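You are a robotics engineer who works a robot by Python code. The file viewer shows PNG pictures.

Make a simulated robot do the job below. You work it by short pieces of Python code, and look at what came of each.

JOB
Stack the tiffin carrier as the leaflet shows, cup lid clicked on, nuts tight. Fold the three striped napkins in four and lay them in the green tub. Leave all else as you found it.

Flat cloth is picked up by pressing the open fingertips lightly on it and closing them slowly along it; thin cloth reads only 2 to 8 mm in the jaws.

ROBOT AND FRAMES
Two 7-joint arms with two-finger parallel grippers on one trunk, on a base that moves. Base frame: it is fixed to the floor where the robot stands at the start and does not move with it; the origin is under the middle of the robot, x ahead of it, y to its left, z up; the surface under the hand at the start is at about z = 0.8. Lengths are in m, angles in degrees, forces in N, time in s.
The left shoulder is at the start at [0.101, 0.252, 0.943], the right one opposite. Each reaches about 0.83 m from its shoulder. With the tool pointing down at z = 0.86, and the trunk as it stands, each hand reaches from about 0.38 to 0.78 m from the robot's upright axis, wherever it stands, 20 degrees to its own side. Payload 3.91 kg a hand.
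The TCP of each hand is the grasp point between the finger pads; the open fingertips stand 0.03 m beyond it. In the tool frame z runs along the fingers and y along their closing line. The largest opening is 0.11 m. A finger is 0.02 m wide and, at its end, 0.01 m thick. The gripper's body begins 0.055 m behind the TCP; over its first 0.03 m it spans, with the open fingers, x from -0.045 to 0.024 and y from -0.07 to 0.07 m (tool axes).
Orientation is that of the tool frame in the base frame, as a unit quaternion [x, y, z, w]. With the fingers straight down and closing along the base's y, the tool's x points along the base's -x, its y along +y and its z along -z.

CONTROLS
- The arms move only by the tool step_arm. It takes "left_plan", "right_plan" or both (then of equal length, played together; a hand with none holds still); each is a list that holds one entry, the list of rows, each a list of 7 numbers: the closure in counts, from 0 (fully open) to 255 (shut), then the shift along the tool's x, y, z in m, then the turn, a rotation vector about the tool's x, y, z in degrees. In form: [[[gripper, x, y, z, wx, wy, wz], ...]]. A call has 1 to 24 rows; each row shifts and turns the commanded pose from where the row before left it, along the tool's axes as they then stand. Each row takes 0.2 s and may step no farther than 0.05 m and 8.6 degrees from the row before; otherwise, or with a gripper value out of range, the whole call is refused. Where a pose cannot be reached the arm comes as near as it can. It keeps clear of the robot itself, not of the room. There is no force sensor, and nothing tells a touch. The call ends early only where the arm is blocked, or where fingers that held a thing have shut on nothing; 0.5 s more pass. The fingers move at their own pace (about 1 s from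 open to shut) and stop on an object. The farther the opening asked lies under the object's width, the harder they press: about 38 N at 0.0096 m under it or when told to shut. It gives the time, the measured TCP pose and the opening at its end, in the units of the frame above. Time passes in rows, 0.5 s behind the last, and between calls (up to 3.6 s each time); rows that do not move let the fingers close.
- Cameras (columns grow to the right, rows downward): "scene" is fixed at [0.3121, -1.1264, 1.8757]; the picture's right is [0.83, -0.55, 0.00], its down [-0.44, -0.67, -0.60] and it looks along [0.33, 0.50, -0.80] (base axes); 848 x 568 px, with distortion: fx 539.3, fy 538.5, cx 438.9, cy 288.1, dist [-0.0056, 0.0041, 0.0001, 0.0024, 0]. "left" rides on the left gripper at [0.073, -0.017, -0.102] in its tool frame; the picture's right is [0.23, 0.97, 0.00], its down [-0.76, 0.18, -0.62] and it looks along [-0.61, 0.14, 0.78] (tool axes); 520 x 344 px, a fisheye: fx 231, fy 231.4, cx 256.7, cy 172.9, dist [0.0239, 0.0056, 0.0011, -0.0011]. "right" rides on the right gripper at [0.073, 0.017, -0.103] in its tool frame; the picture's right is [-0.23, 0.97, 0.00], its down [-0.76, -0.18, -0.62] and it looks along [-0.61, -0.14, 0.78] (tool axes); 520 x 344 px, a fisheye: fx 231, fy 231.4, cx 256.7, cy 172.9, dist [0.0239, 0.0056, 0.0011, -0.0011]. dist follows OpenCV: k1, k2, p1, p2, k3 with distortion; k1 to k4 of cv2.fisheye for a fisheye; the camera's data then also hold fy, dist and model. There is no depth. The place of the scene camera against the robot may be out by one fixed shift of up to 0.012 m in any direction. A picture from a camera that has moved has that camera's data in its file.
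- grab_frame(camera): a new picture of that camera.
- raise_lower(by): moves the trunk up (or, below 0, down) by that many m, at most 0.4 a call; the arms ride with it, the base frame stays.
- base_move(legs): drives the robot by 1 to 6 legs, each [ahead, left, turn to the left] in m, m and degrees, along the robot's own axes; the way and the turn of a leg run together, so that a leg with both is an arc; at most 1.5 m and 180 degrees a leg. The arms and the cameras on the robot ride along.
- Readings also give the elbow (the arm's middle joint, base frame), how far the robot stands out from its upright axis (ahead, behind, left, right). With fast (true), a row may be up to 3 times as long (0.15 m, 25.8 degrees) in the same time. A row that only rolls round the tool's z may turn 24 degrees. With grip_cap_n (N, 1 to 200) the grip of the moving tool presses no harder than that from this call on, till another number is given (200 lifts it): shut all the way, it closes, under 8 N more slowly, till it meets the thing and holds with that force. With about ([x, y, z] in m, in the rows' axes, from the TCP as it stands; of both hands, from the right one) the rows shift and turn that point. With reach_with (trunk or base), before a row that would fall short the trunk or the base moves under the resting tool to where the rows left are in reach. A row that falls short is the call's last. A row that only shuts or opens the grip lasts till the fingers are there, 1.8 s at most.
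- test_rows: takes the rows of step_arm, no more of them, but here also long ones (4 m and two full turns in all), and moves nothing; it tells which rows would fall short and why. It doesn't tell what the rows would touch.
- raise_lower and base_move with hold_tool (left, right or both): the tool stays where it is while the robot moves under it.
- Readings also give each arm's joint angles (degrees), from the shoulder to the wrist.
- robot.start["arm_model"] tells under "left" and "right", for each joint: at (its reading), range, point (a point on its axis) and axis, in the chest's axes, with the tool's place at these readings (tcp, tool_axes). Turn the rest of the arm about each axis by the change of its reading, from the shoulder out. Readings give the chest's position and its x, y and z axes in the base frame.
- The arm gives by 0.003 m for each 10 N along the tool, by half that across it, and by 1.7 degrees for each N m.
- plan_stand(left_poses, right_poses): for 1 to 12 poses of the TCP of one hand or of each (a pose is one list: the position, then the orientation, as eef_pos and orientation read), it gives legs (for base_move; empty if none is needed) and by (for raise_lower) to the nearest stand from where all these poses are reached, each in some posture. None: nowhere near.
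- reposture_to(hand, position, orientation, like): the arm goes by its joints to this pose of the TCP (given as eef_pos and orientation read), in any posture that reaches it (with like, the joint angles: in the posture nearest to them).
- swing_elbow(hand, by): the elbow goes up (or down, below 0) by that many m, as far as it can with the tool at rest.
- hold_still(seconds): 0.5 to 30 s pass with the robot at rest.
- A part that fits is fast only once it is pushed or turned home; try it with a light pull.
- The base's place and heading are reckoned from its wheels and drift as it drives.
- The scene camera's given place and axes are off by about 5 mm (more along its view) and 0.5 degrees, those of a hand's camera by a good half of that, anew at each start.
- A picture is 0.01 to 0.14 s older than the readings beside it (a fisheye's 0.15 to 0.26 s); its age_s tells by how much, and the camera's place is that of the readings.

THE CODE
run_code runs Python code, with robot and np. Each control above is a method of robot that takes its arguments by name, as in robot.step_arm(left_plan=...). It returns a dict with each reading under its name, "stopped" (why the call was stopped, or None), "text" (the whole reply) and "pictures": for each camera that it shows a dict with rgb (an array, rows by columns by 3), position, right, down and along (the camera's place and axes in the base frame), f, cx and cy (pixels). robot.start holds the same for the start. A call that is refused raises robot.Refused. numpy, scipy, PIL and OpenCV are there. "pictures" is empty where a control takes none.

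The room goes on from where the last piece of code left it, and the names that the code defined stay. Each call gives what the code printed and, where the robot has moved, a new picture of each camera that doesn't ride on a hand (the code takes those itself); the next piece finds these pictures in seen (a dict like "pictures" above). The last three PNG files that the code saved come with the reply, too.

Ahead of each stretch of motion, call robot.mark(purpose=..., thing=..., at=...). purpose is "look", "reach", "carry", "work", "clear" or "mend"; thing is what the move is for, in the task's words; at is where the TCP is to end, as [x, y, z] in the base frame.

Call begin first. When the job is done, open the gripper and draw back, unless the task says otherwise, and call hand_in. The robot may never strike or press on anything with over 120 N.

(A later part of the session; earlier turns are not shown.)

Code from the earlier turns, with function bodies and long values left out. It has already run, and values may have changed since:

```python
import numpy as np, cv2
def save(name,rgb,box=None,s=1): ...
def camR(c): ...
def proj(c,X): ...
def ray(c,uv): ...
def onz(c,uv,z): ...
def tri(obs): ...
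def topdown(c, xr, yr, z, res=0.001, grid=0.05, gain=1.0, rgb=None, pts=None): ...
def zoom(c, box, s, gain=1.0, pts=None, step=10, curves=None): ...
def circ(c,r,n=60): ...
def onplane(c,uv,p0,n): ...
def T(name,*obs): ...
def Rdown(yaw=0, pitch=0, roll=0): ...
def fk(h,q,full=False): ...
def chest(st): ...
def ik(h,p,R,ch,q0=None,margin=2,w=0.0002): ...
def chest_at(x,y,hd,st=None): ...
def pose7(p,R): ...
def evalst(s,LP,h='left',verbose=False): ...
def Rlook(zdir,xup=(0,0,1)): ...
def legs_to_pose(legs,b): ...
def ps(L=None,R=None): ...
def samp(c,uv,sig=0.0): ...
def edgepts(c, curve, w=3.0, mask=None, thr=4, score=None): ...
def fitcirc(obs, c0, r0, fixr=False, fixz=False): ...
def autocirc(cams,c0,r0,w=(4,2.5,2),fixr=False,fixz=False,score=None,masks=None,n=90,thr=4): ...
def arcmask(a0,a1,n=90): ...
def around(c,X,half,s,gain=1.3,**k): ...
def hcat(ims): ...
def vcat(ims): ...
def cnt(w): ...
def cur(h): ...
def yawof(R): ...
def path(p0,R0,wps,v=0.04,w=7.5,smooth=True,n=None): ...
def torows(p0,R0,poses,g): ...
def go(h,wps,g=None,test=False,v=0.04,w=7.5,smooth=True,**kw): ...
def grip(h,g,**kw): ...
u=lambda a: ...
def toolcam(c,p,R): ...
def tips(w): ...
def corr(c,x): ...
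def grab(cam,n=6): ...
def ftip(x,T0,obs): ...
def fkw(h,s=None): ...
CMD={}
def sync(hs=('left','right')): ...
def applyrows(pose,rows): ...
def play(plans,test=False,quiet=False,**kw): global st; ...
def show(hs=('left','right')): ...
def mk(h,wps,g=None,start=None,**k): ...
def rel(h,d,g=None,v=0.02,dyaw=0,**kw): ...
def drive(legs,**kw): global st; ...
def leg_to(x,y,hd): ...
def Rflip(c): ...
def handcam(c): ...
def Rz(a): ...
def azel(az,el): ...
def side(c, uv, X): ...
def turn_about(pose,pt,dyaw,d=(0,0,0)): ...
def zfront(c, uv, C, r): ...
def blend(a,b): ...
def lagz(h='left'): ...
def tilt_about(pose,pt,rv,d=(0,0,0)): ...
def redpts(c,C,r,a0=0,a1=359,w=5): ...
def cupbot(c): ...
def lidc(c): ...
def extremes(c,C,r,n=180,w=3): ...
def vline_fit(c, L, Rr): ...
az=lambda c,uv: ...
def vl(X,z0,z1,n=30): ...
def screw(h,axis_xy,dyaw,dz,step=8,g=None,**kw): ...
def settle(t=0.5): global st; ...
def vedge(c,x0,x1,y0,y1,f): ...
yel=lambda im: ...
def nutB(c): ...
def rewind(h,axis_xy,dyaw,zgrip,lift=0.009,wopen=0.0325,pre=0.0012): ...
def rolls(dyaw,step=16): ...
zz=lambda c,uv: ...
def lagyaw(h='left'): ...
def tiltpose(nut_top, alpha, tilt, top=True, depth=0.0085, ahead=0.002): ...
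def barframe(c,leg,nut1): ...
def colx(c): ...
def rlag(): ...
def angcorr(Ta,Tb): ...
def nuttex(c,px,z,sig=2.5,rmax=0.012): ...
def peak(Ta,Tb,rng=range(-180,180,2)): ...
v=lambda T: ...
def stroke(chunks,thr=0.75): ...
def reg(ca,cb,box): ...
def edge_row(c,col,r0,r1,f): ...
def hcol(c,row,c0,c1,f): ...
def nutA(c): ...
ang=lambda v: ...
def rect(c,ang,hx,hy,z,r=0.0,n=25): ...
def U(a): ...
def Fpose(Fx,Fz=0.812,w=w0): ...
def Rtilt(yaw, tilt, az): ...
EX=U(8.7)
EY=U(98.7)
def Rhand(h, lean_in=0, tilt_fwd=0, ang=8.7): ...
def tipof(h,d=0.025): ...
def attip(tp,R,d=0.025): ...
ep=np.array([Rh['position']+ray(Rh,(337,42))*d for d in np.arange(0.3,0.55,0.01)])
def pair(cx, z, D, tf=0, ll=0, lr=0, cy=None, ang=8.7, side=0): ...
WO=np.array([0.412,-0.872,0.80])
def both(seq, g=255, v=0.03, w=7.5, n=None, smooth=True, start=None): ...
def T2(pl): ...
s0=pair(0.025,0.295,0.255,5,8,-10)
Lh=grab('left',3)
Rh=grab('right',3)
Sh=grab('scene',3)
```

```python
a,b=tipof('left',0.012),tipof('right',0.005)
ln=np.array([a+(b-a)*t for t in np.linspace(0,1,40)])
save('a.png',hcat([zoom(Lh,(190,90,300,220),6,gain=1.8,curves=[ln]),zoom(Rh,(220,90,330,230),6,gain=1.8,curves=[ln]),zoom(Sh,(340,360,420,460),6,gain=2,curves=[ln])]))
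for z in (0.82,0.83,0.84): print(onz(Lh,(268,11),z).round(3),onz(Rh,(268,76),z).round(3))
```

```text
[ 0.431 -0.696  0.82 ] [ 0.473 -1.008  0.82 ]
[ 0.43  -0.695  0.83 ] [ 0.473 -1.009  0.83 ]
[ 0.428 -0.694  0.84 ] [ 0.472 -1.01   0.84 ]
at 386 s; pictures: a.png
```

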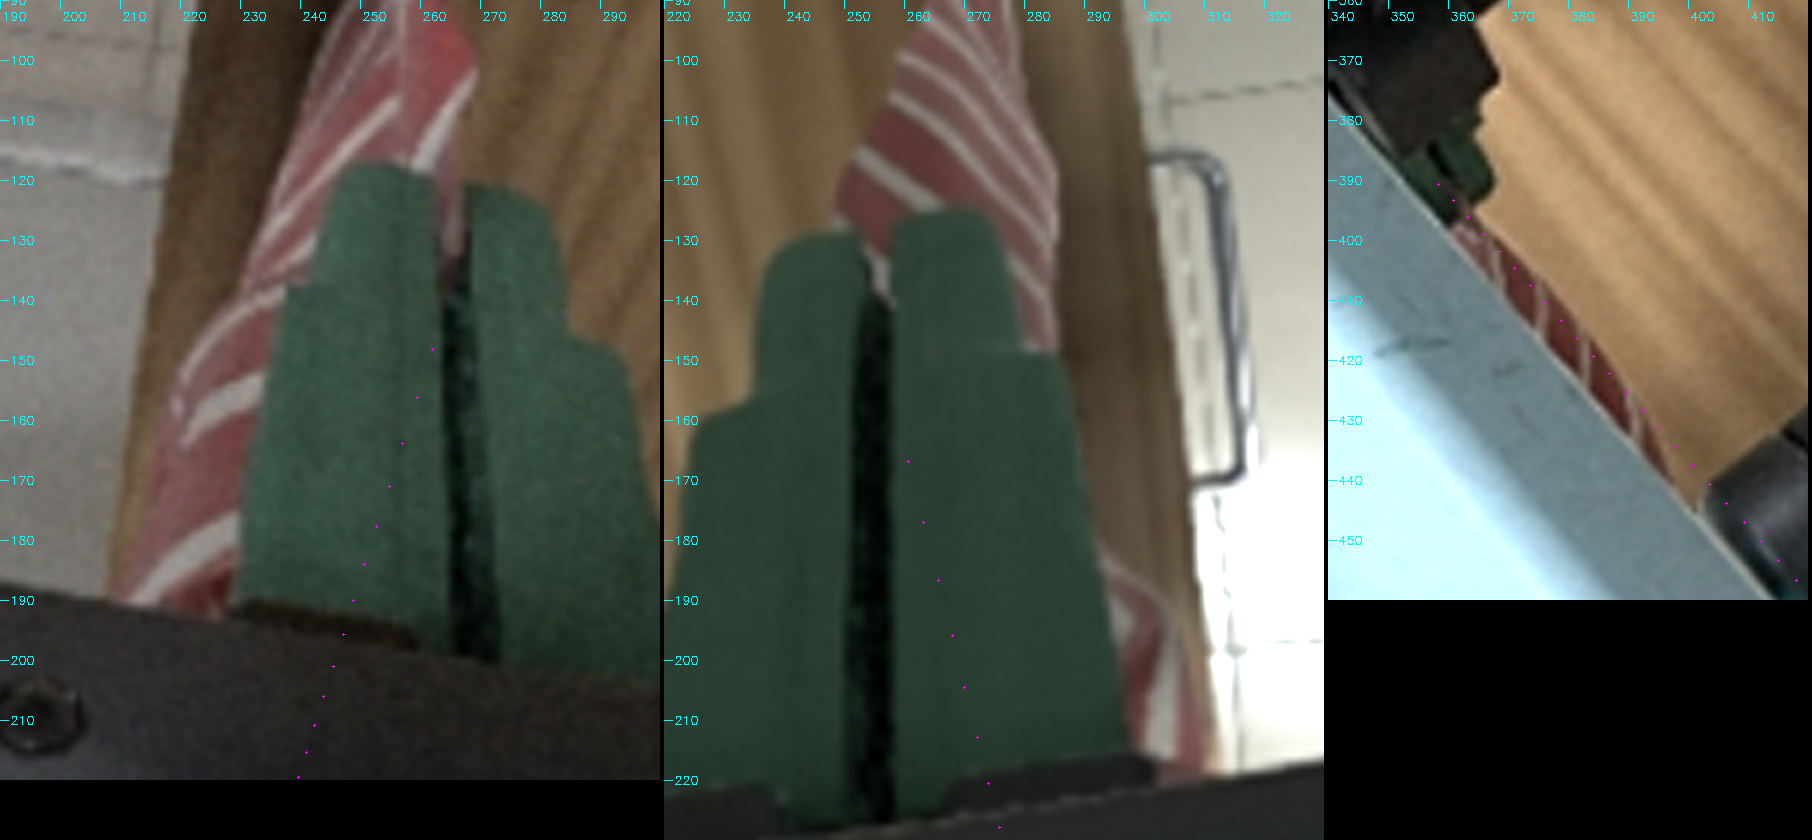

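```python
s0=pair(0.02,0.325,0.288,5,8,-10)
play(both([s0],v=0.012)); settle(0.5)
Lh=grab('left',3); Rh=grab('right',3); Sh=grab('scene',3)
a,b=tipof('left',0.012),tipof('right',0.005)
ln=np.array([a+(b-a)*t for t in np.linspace(0,1,40)])
save('a.png',hcat([zoom(Lh,(190,0,310,220),4.5,gain=1.8,curves=[ln]),zoom(Rh,(210,30,330,230),4.5,gain=1.8,curves=[ln]),zoom(Sh,(330,350,420,470),6,gain=2,curves=[ln])]))
```

```text
left [ 0.4069 -0.7243  1.1493] yaw -82.2 z [ 0.109 -0.124 -0.986] w 0.0015 | lag mm [-0.4 -0.8 -0.4] deg [ 0.1 -0.2 -0.2] | q [137.9, 44.5, -69.7, 119.2, 116.1, -102.7, -7.2] elb [0.293, -0.4341, 1.2119]
right [ 0.4508 -1.0079  1.1497] yaw 97.9 z [ 0.11  -0.156 -0.982] w 0.0015 | lag mm [ 0.  -0.5  0.2] deg [0.2 0.1 0.1] | q [148.9, 29.7, -83.9, 111.7, 116.6, -108.1, -6.4] elb [0.4219, -1.2801, 1.273]
at 389 s; pictures: scene, a.png
```

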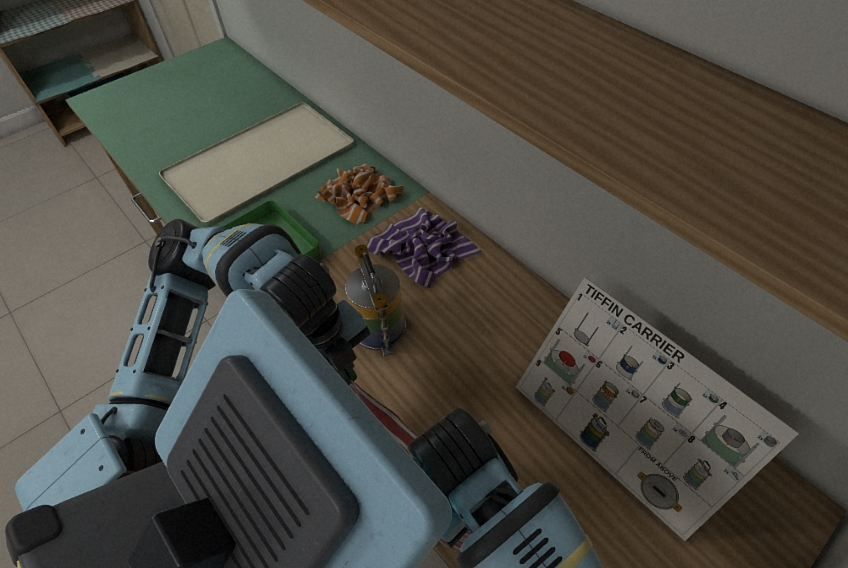

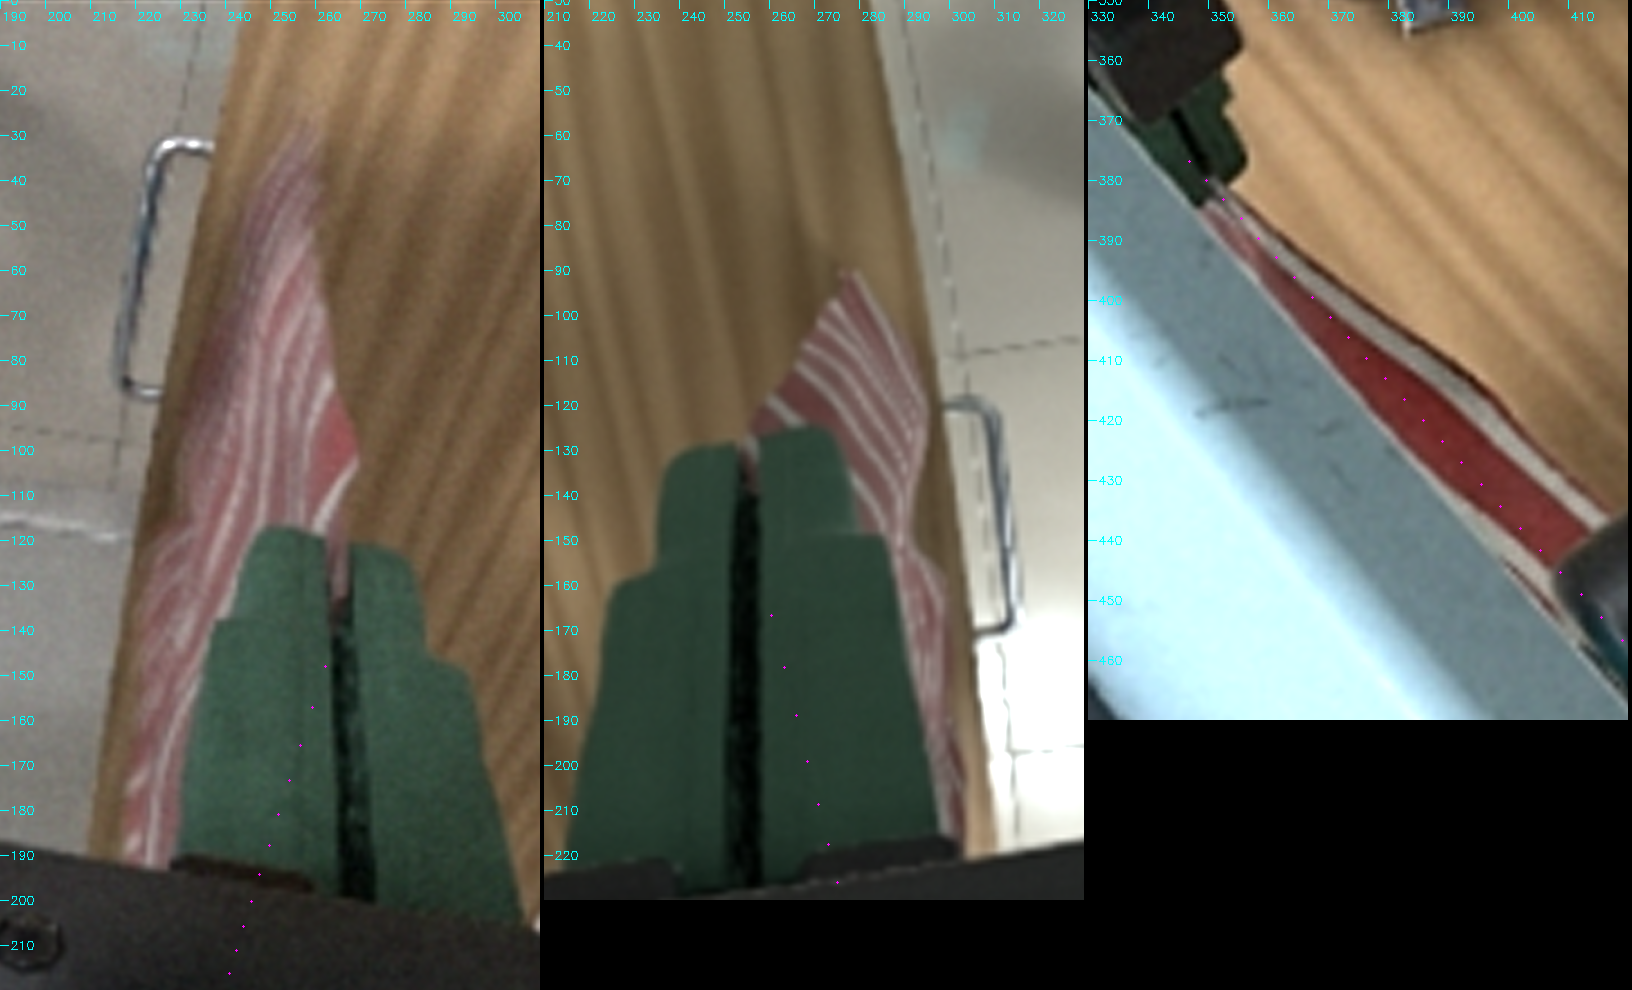

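```python
D=0.290
seq=[pair(0.03,0.295,D,7,8,-10),pair(0.11,0.235,D,12,8,-10),pair(0.21,0.165,D,20,8,-10),pair(0.295,0.115,D,25,8,-10)]
pl=both(seq,v=0.022)
if T2(pl):
    robot.mark(purpose="work",thing="red striped napkin",at=[float(x) for x in seq[-1]['left'][0]])
    play(pl); settle(0.5)
    Lh=grab('left',3); Rh=grab('right',3); Sh=grab('scene',4)
    save('a.png',hcat([zoom(Lh,(60,0,330,220),3,gain=1.6),zoom(Rh,(190,0,460,220),3,gain=1.6)]))
    xr,yr=(0.38,0.78),(-1.08,-0.62)
    save('b.png',hcat([topdown(c,xr,yr,0.802,res=0.0009,gain=1.7) for c in (Lh,Sh,Rh)]))
```

```text
18 rows: every row is in reach
left [ 0.6709 -0.6828  0.9371] yaw -84.4 z [ 0.433 -0.072 -0.899] w 0.0015 | lag mm [ 0.1 -0.6 -0.3] deg [-0.   0.2  0.3] | q [113.7, 34.8, -84.4, 86.8, 70.5, -71.5, -36.1] elb [0.349, -0.4749, 1.096]
right [ 0.7141 -0.9682  0.9373] yaw 94.6 z [ 0.437 -0.108 -0.893] w 0.0015 | lag mm [-0.5 -0.2 -0. ] deg [-0.   0.   0.2] | q [124.4, 18.5, -101.2, 77.7, 70.7, -78.2, -26.6] elb [0.477, -1.212, 1.145]
at 394 s; pictures: scene, a.png, b.png
```

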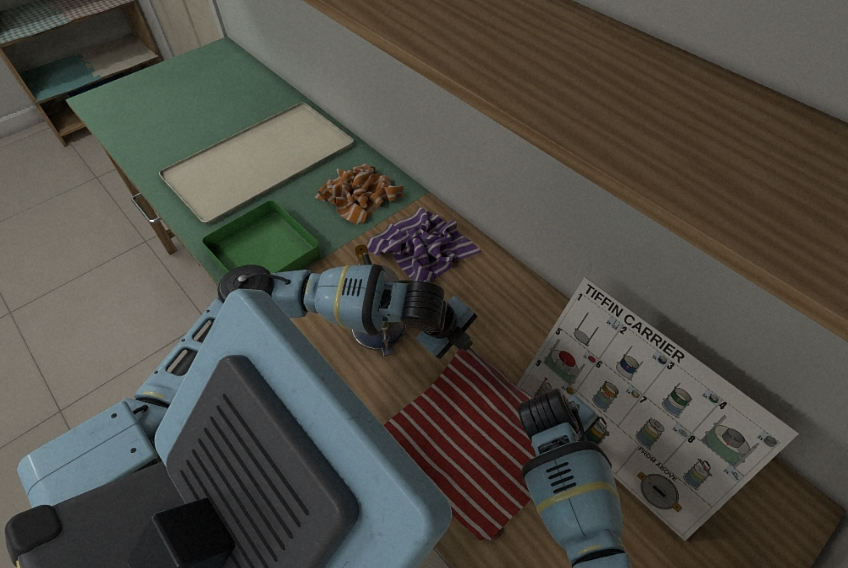

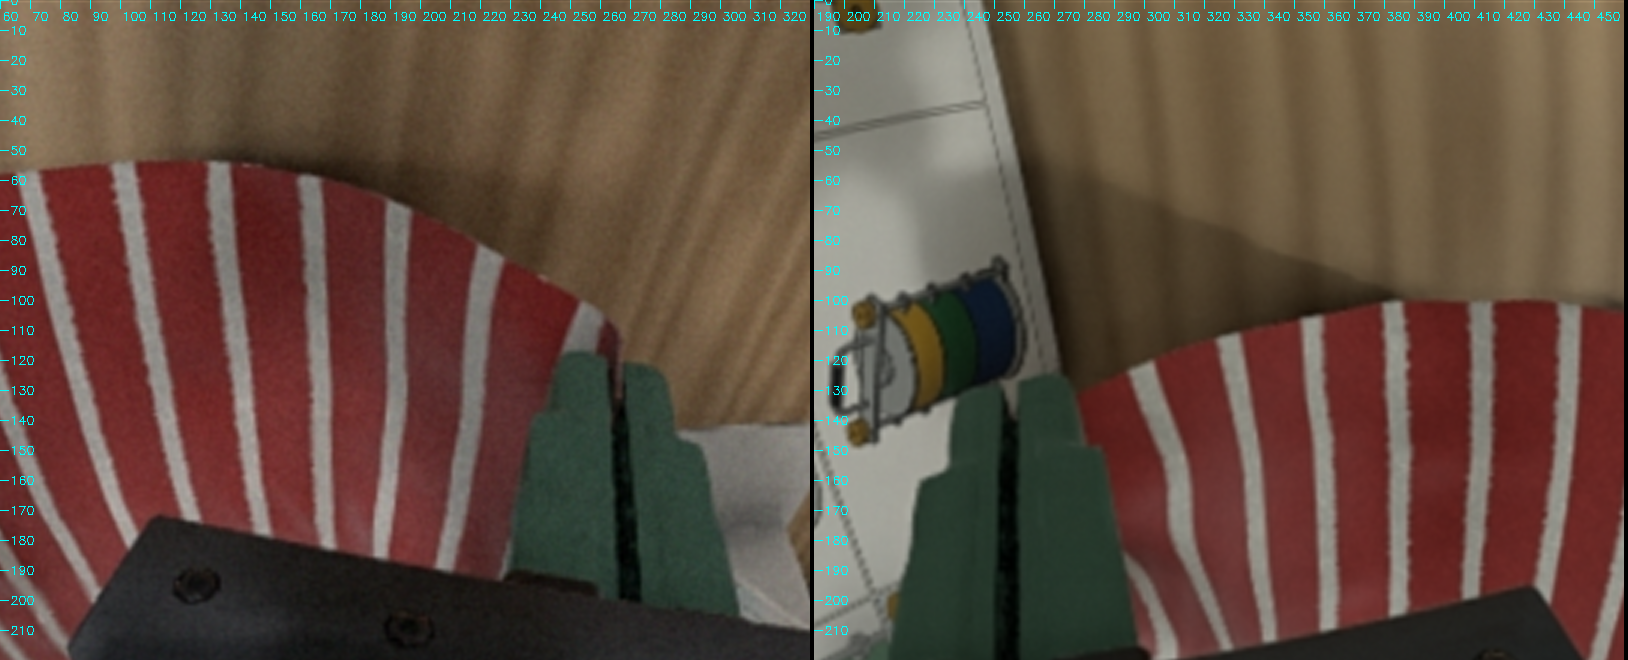

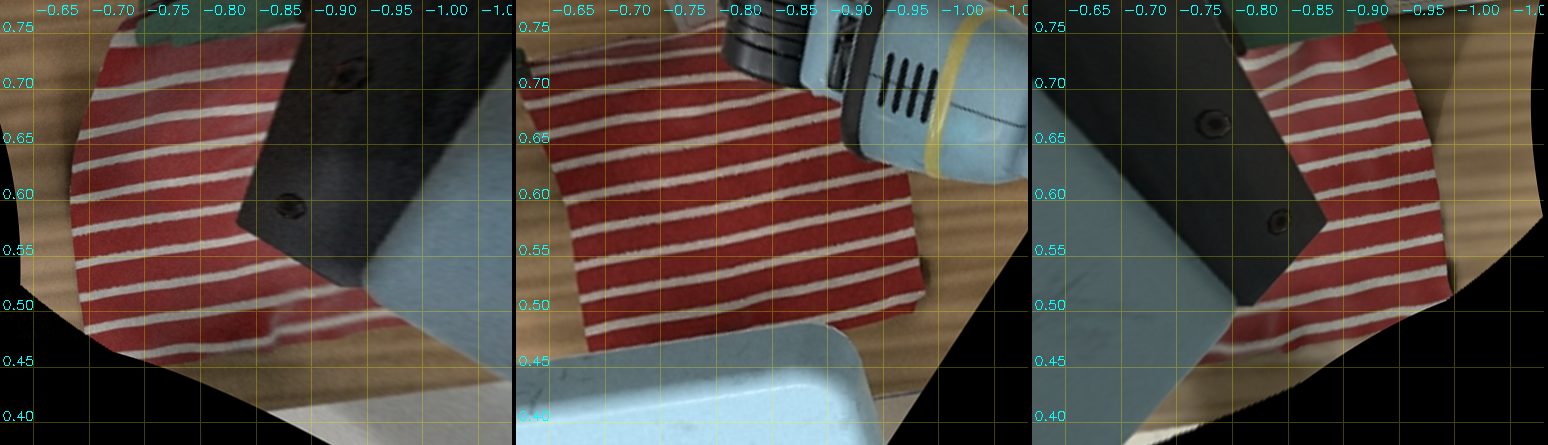

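```python
save('a.png',zoom(Sh,(370,390,540,560),6,gain=2))
save('b.png',hcat([zoom(Lh,(0,30,130,280),4,gain=1.8),zoom(Rh,(400,70,520,300),4,gain=1.8)]))
def wk(p): d=np.array(p)-WO; return np.array([d@EX,d@EY,d[2]]).round(4)
```

```text
at 394 s; pictures: a.png, b.png
```

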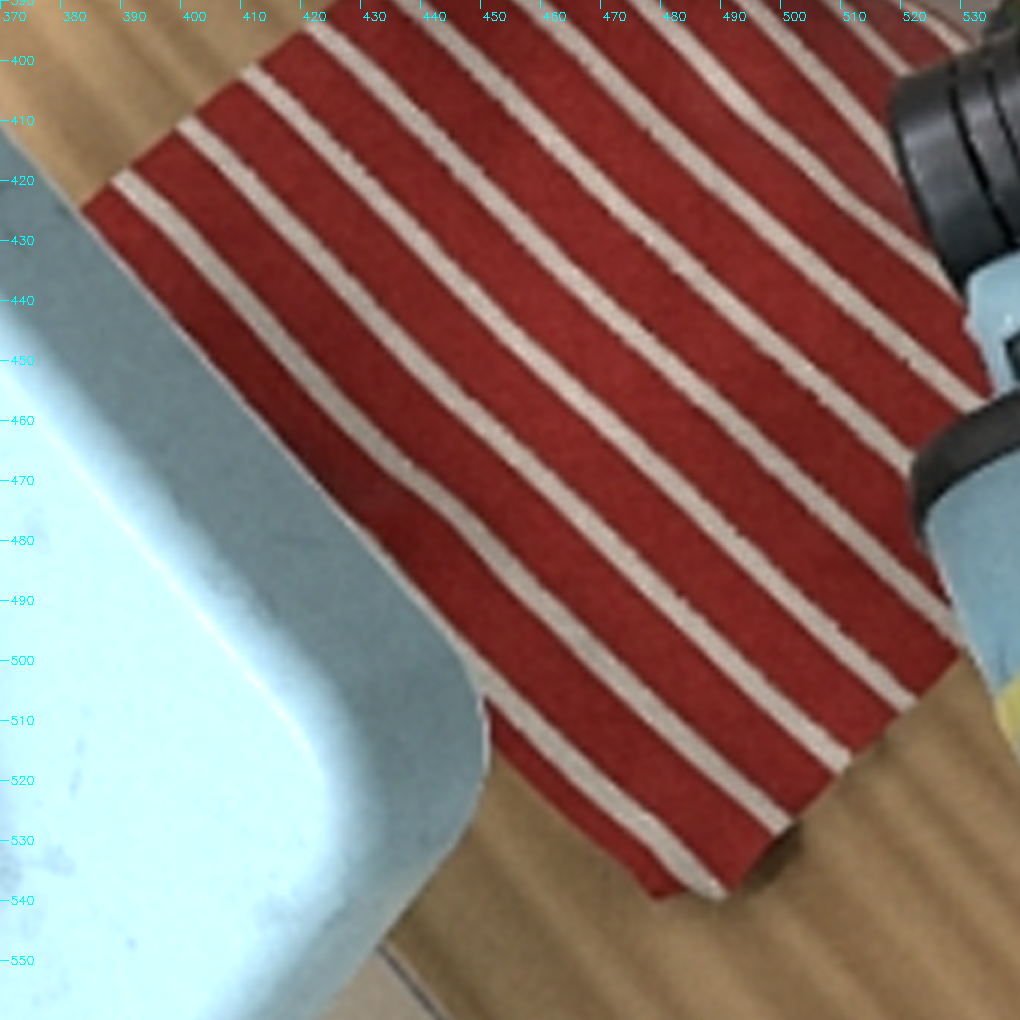

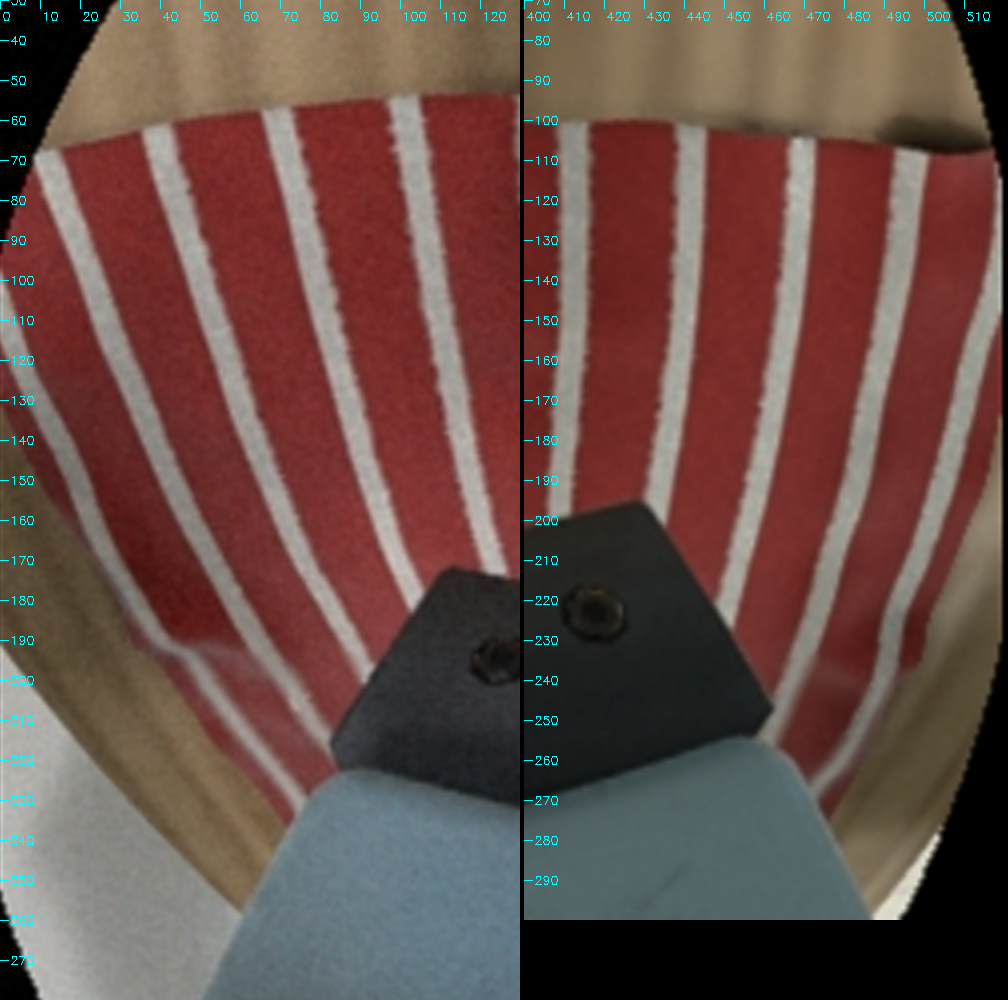

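```python
print('L s10',wk(onz(Lh,(12,67.5),0.802)),'s9',wk(onz(Lh,(39,61.5),0.802)),'s8',wk(onz(Lh,(69,57),0.802)),'s7',wk(onz(Lh,(100.5,53.5),0.802)))
print('R s10',wk(onz(Rh,(496.5,107),0.802)),'s9',wk(onz(Rh,(469,104),0.802)),'s8',wk(onz(Rh,(441.5,101),0.802)),'s7',wk(onz(Rh,(412,100),0.802)))
print('scene L',[wk(onz(Sh,uv,0.802)) for uv in [(389.5,419),(400,410),(411,401.5)]])
print('scene R',[wk(onz(Sh,uv,0.802)) for uv in [(479,540),(490,539),(501,528),(511,517.5),(522,507.5)]], 'hem',wk(onz(Sh,(455,517),0.802)))
print('hem by hands',wk(onz(Lh,(8,145),0.802)),wk(onz(Lh,(22,172),0.802)),wk(onz(Rh,(513,165),0.802)),wk(onz(Rh,(503,215),0.802)))
print('tips',wk(tipof('left')),wk(tipof('right')))
```

```text
L s10 [0.0975 0.1638 0.002 ] s9 [0.1265 0.1636 0.002 ] s8 [0.1561 0.1627 0.002 ] s7 [0.1853 0.1619 0.002 ]
R s10 [ 0.1065 -0.139   0.002 ] s9 [ 0.1365 -0.14    0.002 ] s8 [ 0.1646 -0.1416  0.002 ] s7 [ 0.1933 -0.1419  0.002 ]
scene L [array([0.0971, 0.1778, 0.002 ]), array([0.1265, 0.1786, 0.002 ]), array([0.1567, 0.1778, 0.002 ])]
scene R [array([ 0.0701, -0.1169,  0.002 ]), array([ 0.0863, -0.1293,  0.002 ]), array([ 0.1152, -0.1297,  0.002 ]), array([ 0.1427, -0.1294,  0.002 ]), array([ 0.1715, -0.131 ,  0.002 ])] hem [ 0.0649 -0.0579  0.002 ]
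hem by hands [0.0558 0.081  0.002 ] [0.0535 0.038  0.002 ] [ 0.0723 -0.0809  0.002 ] [ 0.0616 -0.0162  0.002 ]
tips [0.2949 0.1448 0.115 ] [ 0.2943 -0.1449  0.1147]
at 394 s; pictures: none, as the robot has not moved
```

```python
def pair2(l,r,z,tf=0,ll=0,lr=0,ang=8.7):
    # l, r: (cx, side) in the work frame
    f=lambda a:WO+a[0]*EX+a[1]*EY+[0,0,z]
    return {'left':attip(f(l),Rhand('left',ll,tf,ang)),'right':attip(f(r),Rhand('right',lr,tf,ang))}
seq=[pair2((0.235,0.149),(0.24,-0.141),0.128,28,8,-10),pair2((0.16,0.153),(0.168,-0.137),0.098,34,8,-10),pair2((0.105,0.154),(0.115,-0.136),0.052,40,8,-10),pair2((0.070,0.154),(0.082,-0.136),0.019,42,8,-10)]
pl=both(seq,v=0.018)
if T2(pl):
    robot.mark(purpose="work",thing="red striped napkin",at=[float(x) for x in seq[-1]['left'][0]])
    play(pl); settle(0.5)
    Lh=grab('left',3); Rh=grab('right',3); Sh=grab('scene',4)
    save('a.png',hcat([zoom(Lh,(130,20,400,220),3,gain=1.8),zoom(Rh,(120,20,390,220),3,gain=1.8)]))
    save('b.png',zoom(Sh,(370,350,570,560),5,gain=2))
```

```text
17 rows: every row is in reach
left [ 0.4401 -0.7083  0.8372] yaw -86.8 z [ 0.677 -0.039 -0.735] w 0.0015 | lag mm [-0.9 -0.  -0.2] deg [ 0.  -0.1 -0.1] | q [94.3, 53.7, -98.0, 141.5, 16.6, -79.2, 4.9] elb [0.2491, -0.4018, 1.021]
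right [ 0.4971 -0.9924  0.8371] yaw 92.1 z [ 0.674 -0.072 -0.735] w 0.0015 | lag mm [ 0.4 -0.2 -0.2] deg [-0.1  0.3  0.1] | q [116.6, 24.0, -117.1, 129.6, 35.0, -95.5, 26.5] elb [0.4719, -1.246, 1.0909]
at 398 s; pictures: scene, a.png, b.png
```

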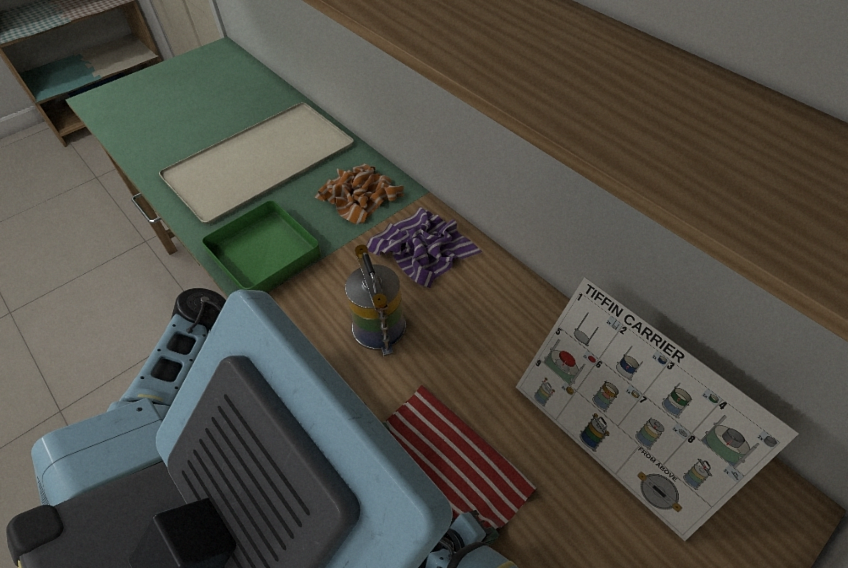

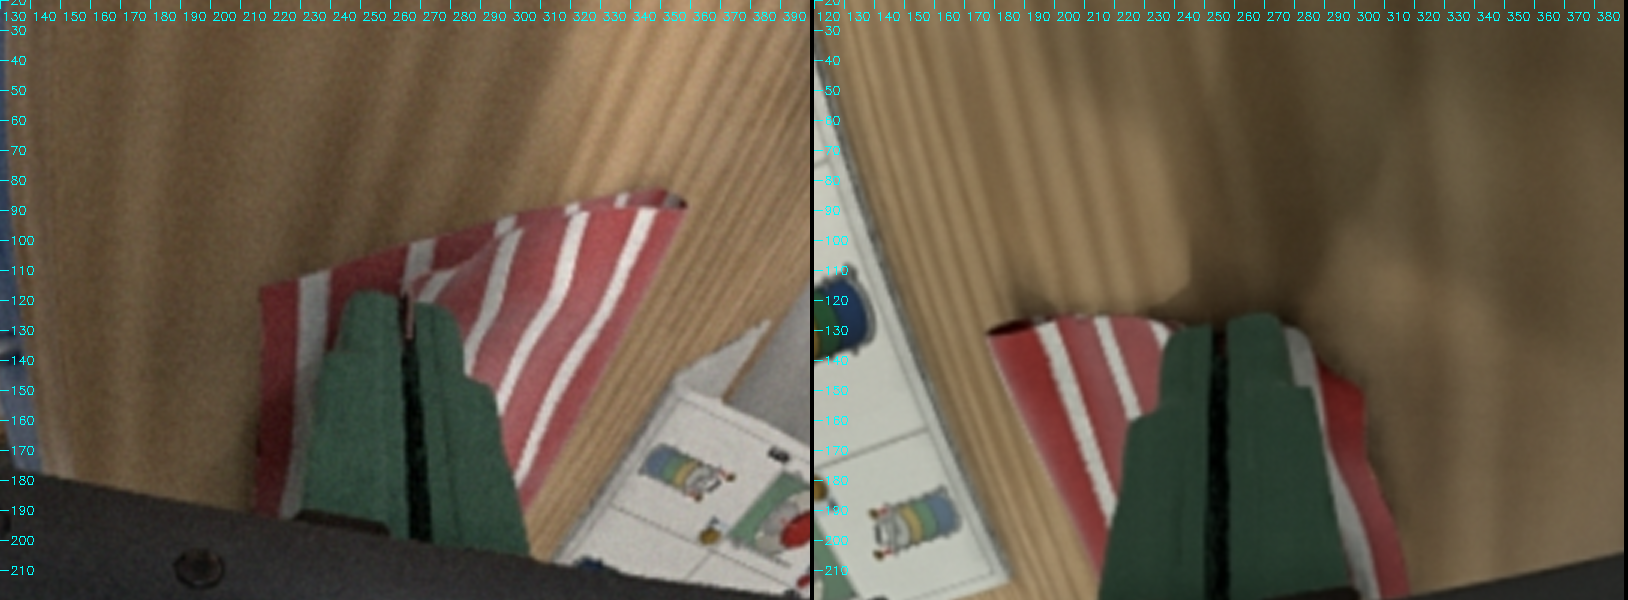

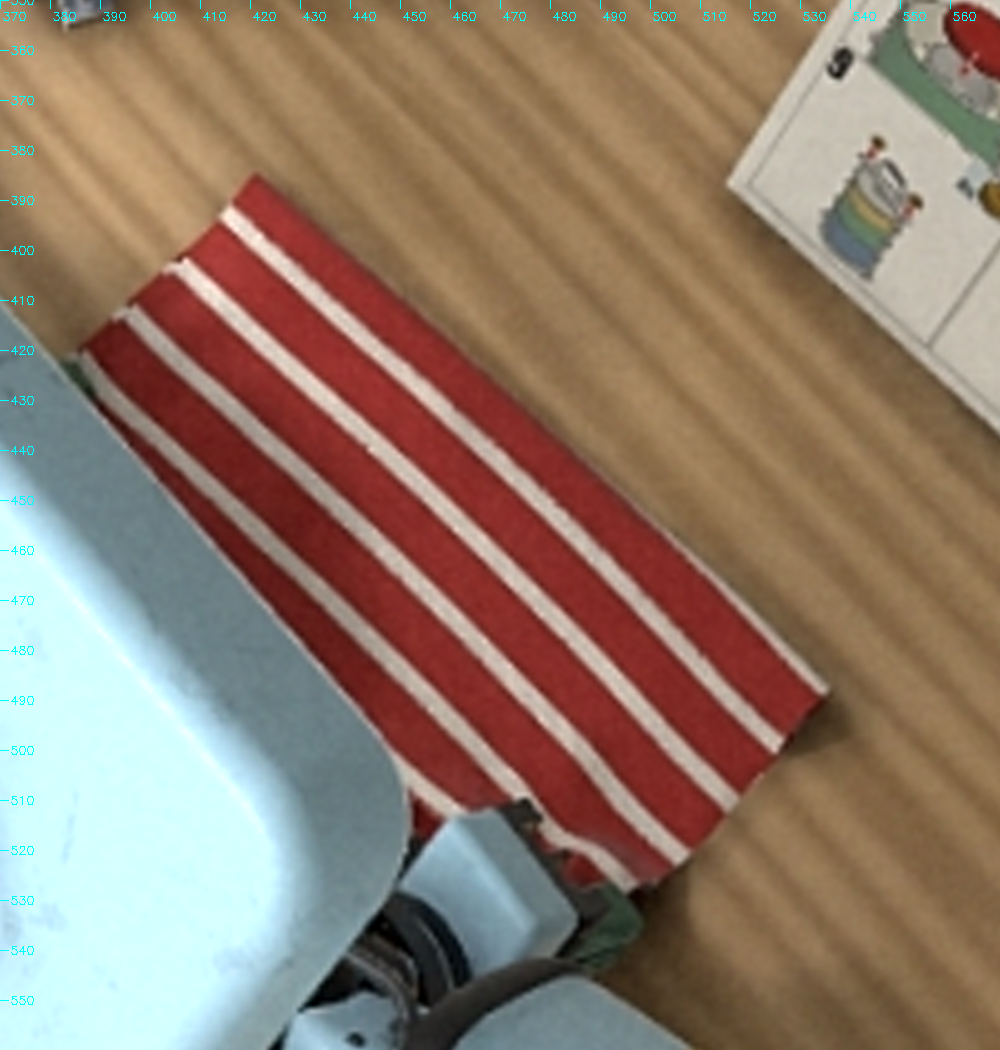

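```python
print('L hem corner',wk(onz(Lh,(217,116),0.802)),'crease',wk(onz(Lh,(358,88),0.806)),'R crease',wk(onz(Rh,(177,131),0.806)),'R hem',wk(onz(Rh,(303,150),0.802)))
def wp(cx,side,z): return WO+cx*EX+side*EY+[0,0,z]
def pair3(l,r,ang,tf=0,ll=0,lr=0,d=0.025):
    return {'left':attip(l,Rhand('left',ll,tf,ang),d),'right':attip(r,Rhand('right',lr,tf,ang),d)}
g1=cnt(0.018)
pl0=both([pair2((0.066,0.156),(0.077,-0.135),0.018,41,8,-10)],v=0.01,smooth=False)
pl1=both([pair2((0.066,0.156),(0.077,-0.135),0.0215,41,8,-10)],g=g1,n=2,smooth=False,start={h:applyrows(CMD[h],pl0[h]) for h in pl0})
pl={h:pl0[h]+pl1[h] for h in pl0}
hov=pair3(wp(0.195,0.150,0.06),wp(0.072,0.150,0.06),-81.3,4,12,6)
seq=[dict(pair2((0.040,0.160),(0.050,-0.142),0.034,33,8,-10),v=0.012),pair2((0.04,0.175),(0.04,-0.14),0.075,20,8,-8),
     {'left':attip(wp(0.16,0.17,0.09),Rtilt(-135,5,0)),'right':attip(wp(0.04,-0.02,0.10),Rtilt(50,8,20))},hov]
pl2=both(seq,g=[g1]*5+[cnt(0.042)]*40,v=0.035,w=8,start={h:applyrows(CMD[h],pl[h]) for h in pl})
pl={h:pl[h]+pl2[h] for h in pl}
T2(pl)
for h in hov: print(h,hov[h][0].round(3),(hov[h][0]-0.19*hov[h][1].as_matrix()[:,2]).round(3),yawof(hov[h][1]))
```

```text
L hem corner [0.0445 0.1653 0.002 ] crease [0.2228 0.1659 0.006 ] R crease [ 0.2238 -0.1337  0.006 ] R hem [ 0.062  -0.1292  0.002 ]
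22 rows: left hand would fall short: row 6 (row 6: joint 4 at its end (1 is at the shoulder); short by 0.007 m and 2.0 degrees; another posture of the arm reaches the last pose; with reach_with the robot looks for a place from which the rows are in reach)
right hand would fall short: row 22 (row 22: the arm would meet the robot's body; short by 0.005 m and 1.0 degrees; no clear posture reaches the last pose from here; it does with the base 0.0 m ahead and 0.1 to the left; it does with the tool turned by [9.0, 12.0, 0.0] degrees about the base axes; with reach_with the robot looks for a place from which the rows are in reach)
left [ 0.587 -0.692  0.884] [ 0.624 -0.673  1.07 ] -172.14947351763536
right [ 0.458 -0.712  0.885] [ 0.436 -0.701  1.073] 9.120067987432668
at 398 s; pictures: scene
```

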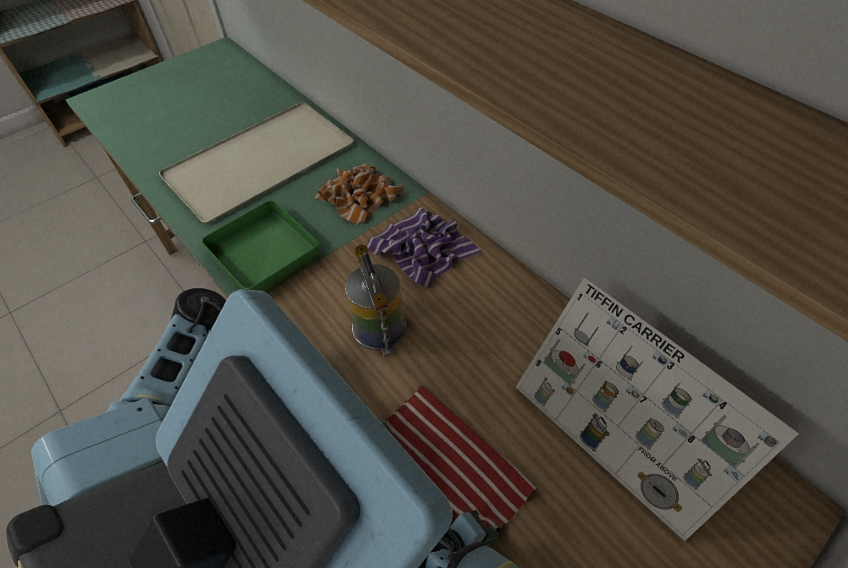

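```python
def cat(*pls): return {h:sum([list(p[h]) for p in pls],[]) for h in('left','right')}
def endof(pl,start=None): 
    start=start or CMD
    return {h:applyrows(start[h],pl[h]) for h in('left','right')}
pl0=both([pair2((0.063,0.157),(0.075,-0.134),0.018,38,8,-10)],v=0.008,smooth=False)
pl1=both([pair2((0.063,0.157),(0.075,-0.134),0.0215,38,8,-10)],g=g1,n=2,smooth=False,start=endof(pl0))
plA=cat(pl0,pl1)
for ll,lr,tf in [(18,6,4),(22,4,4),(18,12,4),(25,8,4)]:
    hov=pair3(wp(0.195,0.150,0.06),wp(0.068,0.150,0.06),-81.3,tf,ll,lr)
    seq=[dict(pair2((0.040,0.160),(0.050,-0.142),0.036,27,8,-10),v=0.012),pair2((0.04,0.175),(0.04,-0.14),0.075,14,8,-8),
     {'left':attip(wp(0.16,0.17,0.09),Rtilt(-135,10,-150)),'right':attip(wp(0.04,-0.02,0.10),Rtilt(50,8,20))},hov]
    pl2=both(seq,g=[g1]*5+[cnt(0.042)]*40,v=0.035,w=8,start=endof(plA))
    pl=cat(plA,pl2); print(ll,lr,tf); T2(pl)
```

```text
18 6 4
22 rows: right hand would fall short: row 22 (row 22: the arm would meet the robot's body; short by 0.006 m and 1.0 degrees; no clear posture reaches the last pose from here; it does with the base 0.0 m ahead and 0.1 to the left; it does with the tool turned by [9.0, 12.0, 0.0] degrees about the base axes; with reach_with the robot looks for a place from which the rows are in reach)
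22 4 4
22 rows: right hand would fall short: row 22 (row 22: the arm would meet the robot's body; short by 0.007 m and 2.0 degrees; no clear posture reaches the last pose from here; it does with the base 0.0 m ahead and 0.1 to the left; it does with the tool turned by [9.0, 12.0, 0.0] degrees about the base axes; with reach_with the robot looks for a place from which the rows are in reach)
18 12 4
22 rows: every row is in reach
25 8 4
22 rows: every row is in reach
at 398 s; pictures: scene
```

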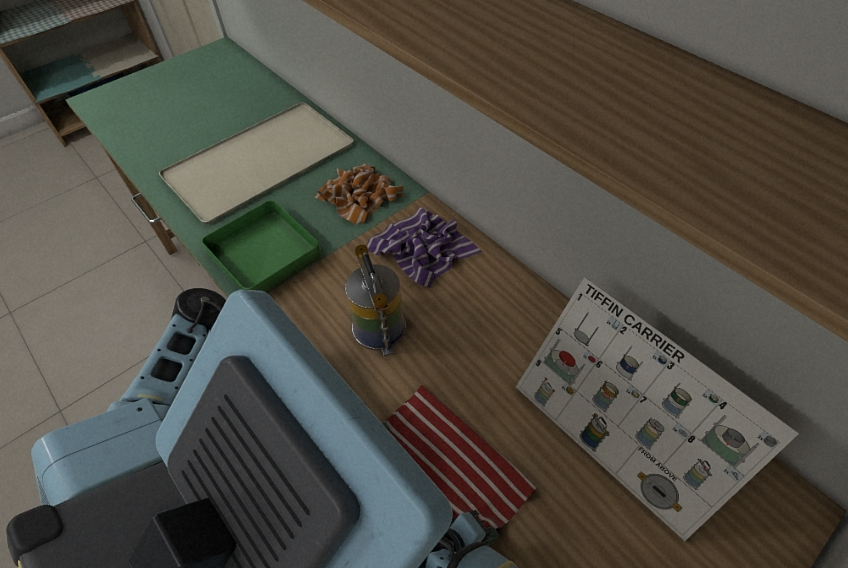

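```python
seq=[dict(pair2((0.040,0.160),(0.050,-0.142),0.036,27,8,-10),v=0.012),pair2((0.055,0.17),(0.055,-0.14),0.10,10,8,0)]
pl2=both(seq,g=[g1]*5+[cnt(0.042)]*40,v=0.03,w=8,start=endof(plA))
pl=cat(plA,pl2)
if T2(pl):
    robot.mark(purpose="clear",thing="red striped napkin",at=[float(x) for x in seq[-1]['left'][0]])
    play(pl); settle(0.5)
    Lh=grab('left',3); Rh=grab('right',3); Sh=grab('scene',4)
    save('a.png',hcat([zoom(Lh,(190,20,460,220),3,gain=1.8),zoom(Rh,(60,20,330,220),3,gain=1.8)]))
    save('b.png',hcat([topdown(c,(0.40,0.70),(-1.06,-0.64),0.804,res=0.0008,gain=1.7) for c in (Lh,Sh,Rh)]))
```

```text
10 rows: every row is in reach
left [ 0.4359 -0.6936  0.9253] yaw -82.9 z [ 0.192 -0.112 -0.975] w 0.0418 | lag mm [ 0.  -0.8  0.9] deg [-0.  -0.1 -0.2] | q [112.3, 54.9, -84.2, 131.8, 79.6, -82.9, -12.4] elb [0.263, -0.396, 1.0959]
right [ 0.4823 -1.0023  0.9247] yaw 98.7 z [ 0.173  0.03  -0.984] w 0.0418 | lag mm [-1.   0.4  0.1] deg [ 0.2 -0.1  0. ] | q [125.1, 37.0, -98.0, 125.6, 81.8, -83.0, -2.2] elb [0.448, -1.3148, 1.1441]
at 401 s; pictures: scene, a.png, b.png
```

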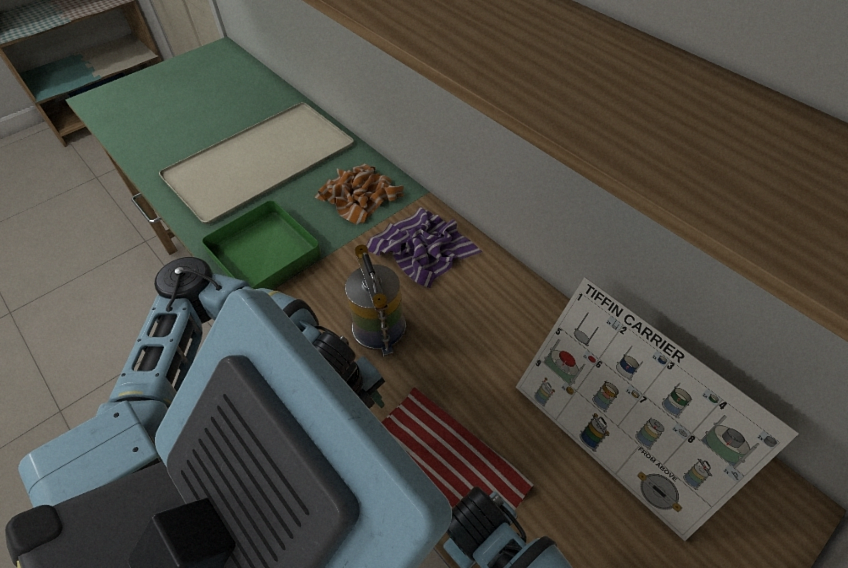

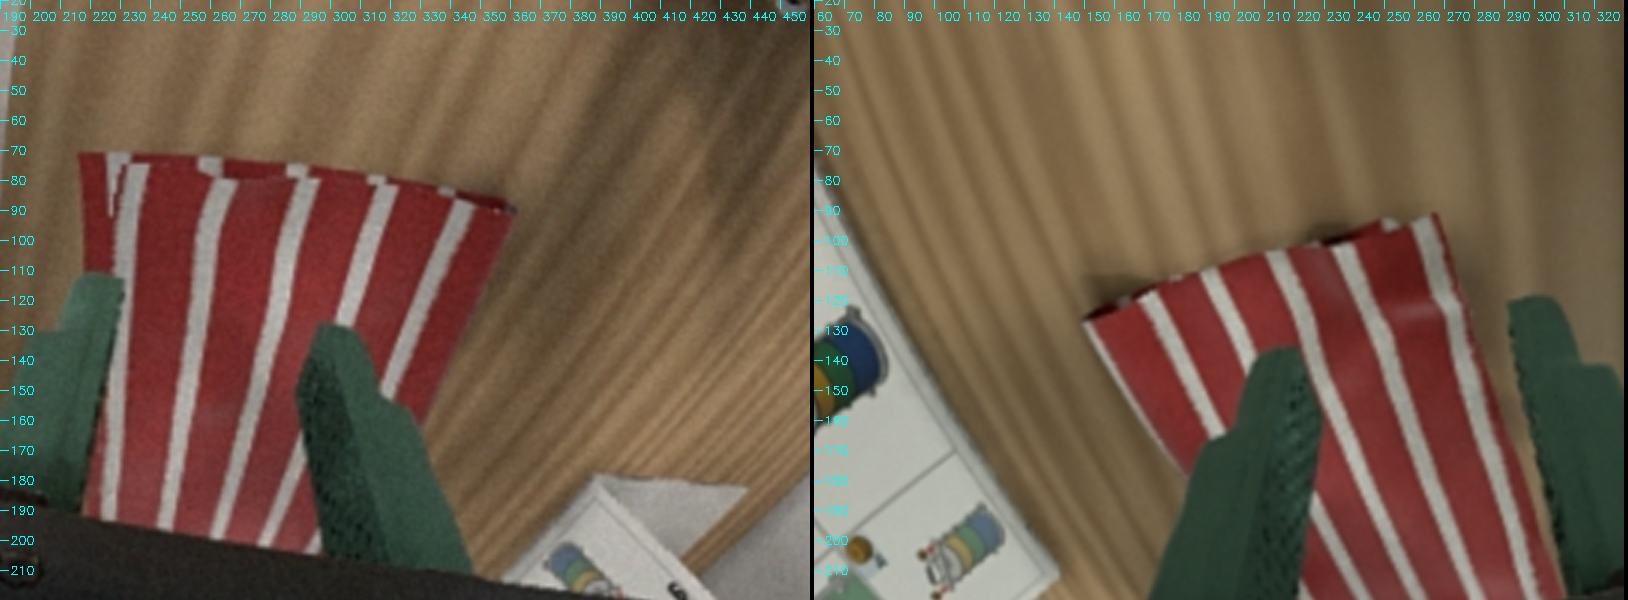

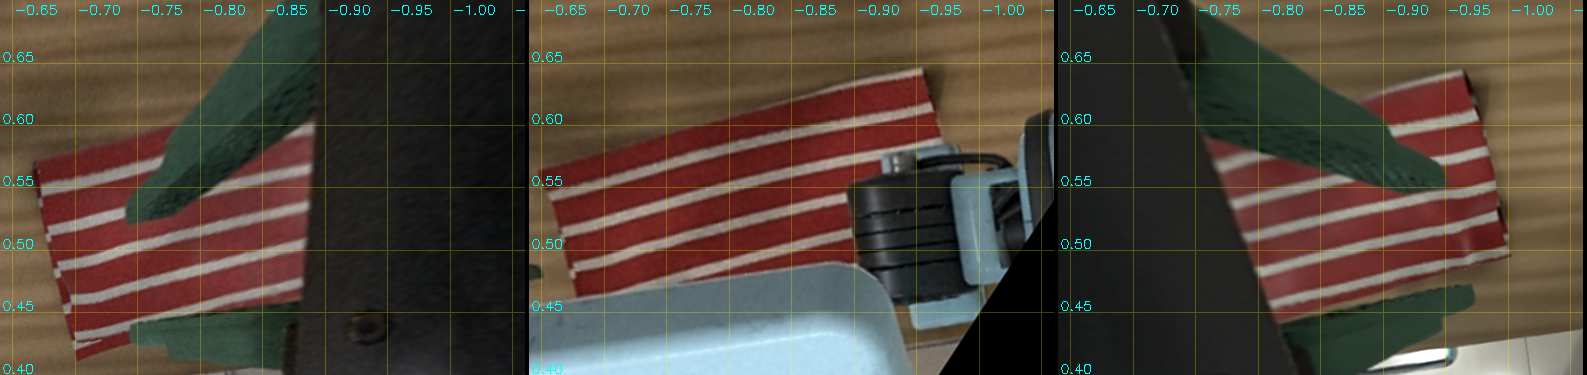

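```python
cn_=onz(Rh,(268,91),0.805); cf_=onz(Rh,(150.5,125.5),0.809); print(cn_,cf_,np.linalg.norm(cf_-cn_))
e_=(cf_-cn_)*[1,1,0]; e_/=np.linalg.norm(e_); an=ang(e_)+90; print(an)
pn=cn_*[1,1,0]+0.011*e_+0.017*U(an); pf=cf_*[1,1,0]-0.013*e_+0.017*U(an)
hov=pair3(pn+[0,0,0.85],pf+[0,0,0.85],an,4,6,15)
seq=[{'left':attip(wp(0.06,0.02,0.10),Rtilt(-35,8,0)),'right':attip(wp(0.19,-0.12,0.10),Rtilt(150,8,170))},hov]
pl=both(seq,g=cnt(0.042),v=0.035,w=8)
low=pair3(pn+[0,0,0.81],pf+[0,0,0.81],an,4,6,15)
if T2(cat(pl,both([low],g=cnt(0.042),start=endof(pl)))):
    robot.mark(purpose="reach",thing="red striped napkin",at=[float(x) for x in low['left'][0]])
    play(pl); settle(0.5)
    Lh=grab('left',4); Rh=grab('right',4); Sh=grab('scene',4)
    save('a.png',hcat([zoom(Lh,(170,40,370,220),4,gain=1.8),zoom(Rh,(150,40,350,220),4,gain=1.8)]))
```

```text
[ 0.49451518 -1.00239135  0.805     ] [ 0.63734119 -0.96860773  0.809     ] 0.1468216604687359
103.30797004255744
18 rows: every row is in reach
left [ 0.4987 -0.9866  0.8747] yaw 12.9 z [ 0.085  0.096 -0.992] w 0.0418 | lag mm [-0.5 -1.  -0.1] deg [0.3 0.  0. ] | q [108.3, -6.9, -88.1, 82.6, 73.8, -96.5, 94.6] elb [0.41, -0.704, 1.0588]
right [ 0.627  -0.9549  0.874 ] yaw -165.6 z [-0.271  0.009 -0.963] w 0.0418 | lag mm [-0.5  0.3 -0.1] deg [ 0.2  0.2 -0.1] | q [114.0, 14.8, -93.0, 62.3, 101.2, -93.0, -139.2] elb [0.479, -1.19, 1.089]
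at 405 s; pictures: scene, a.png
```

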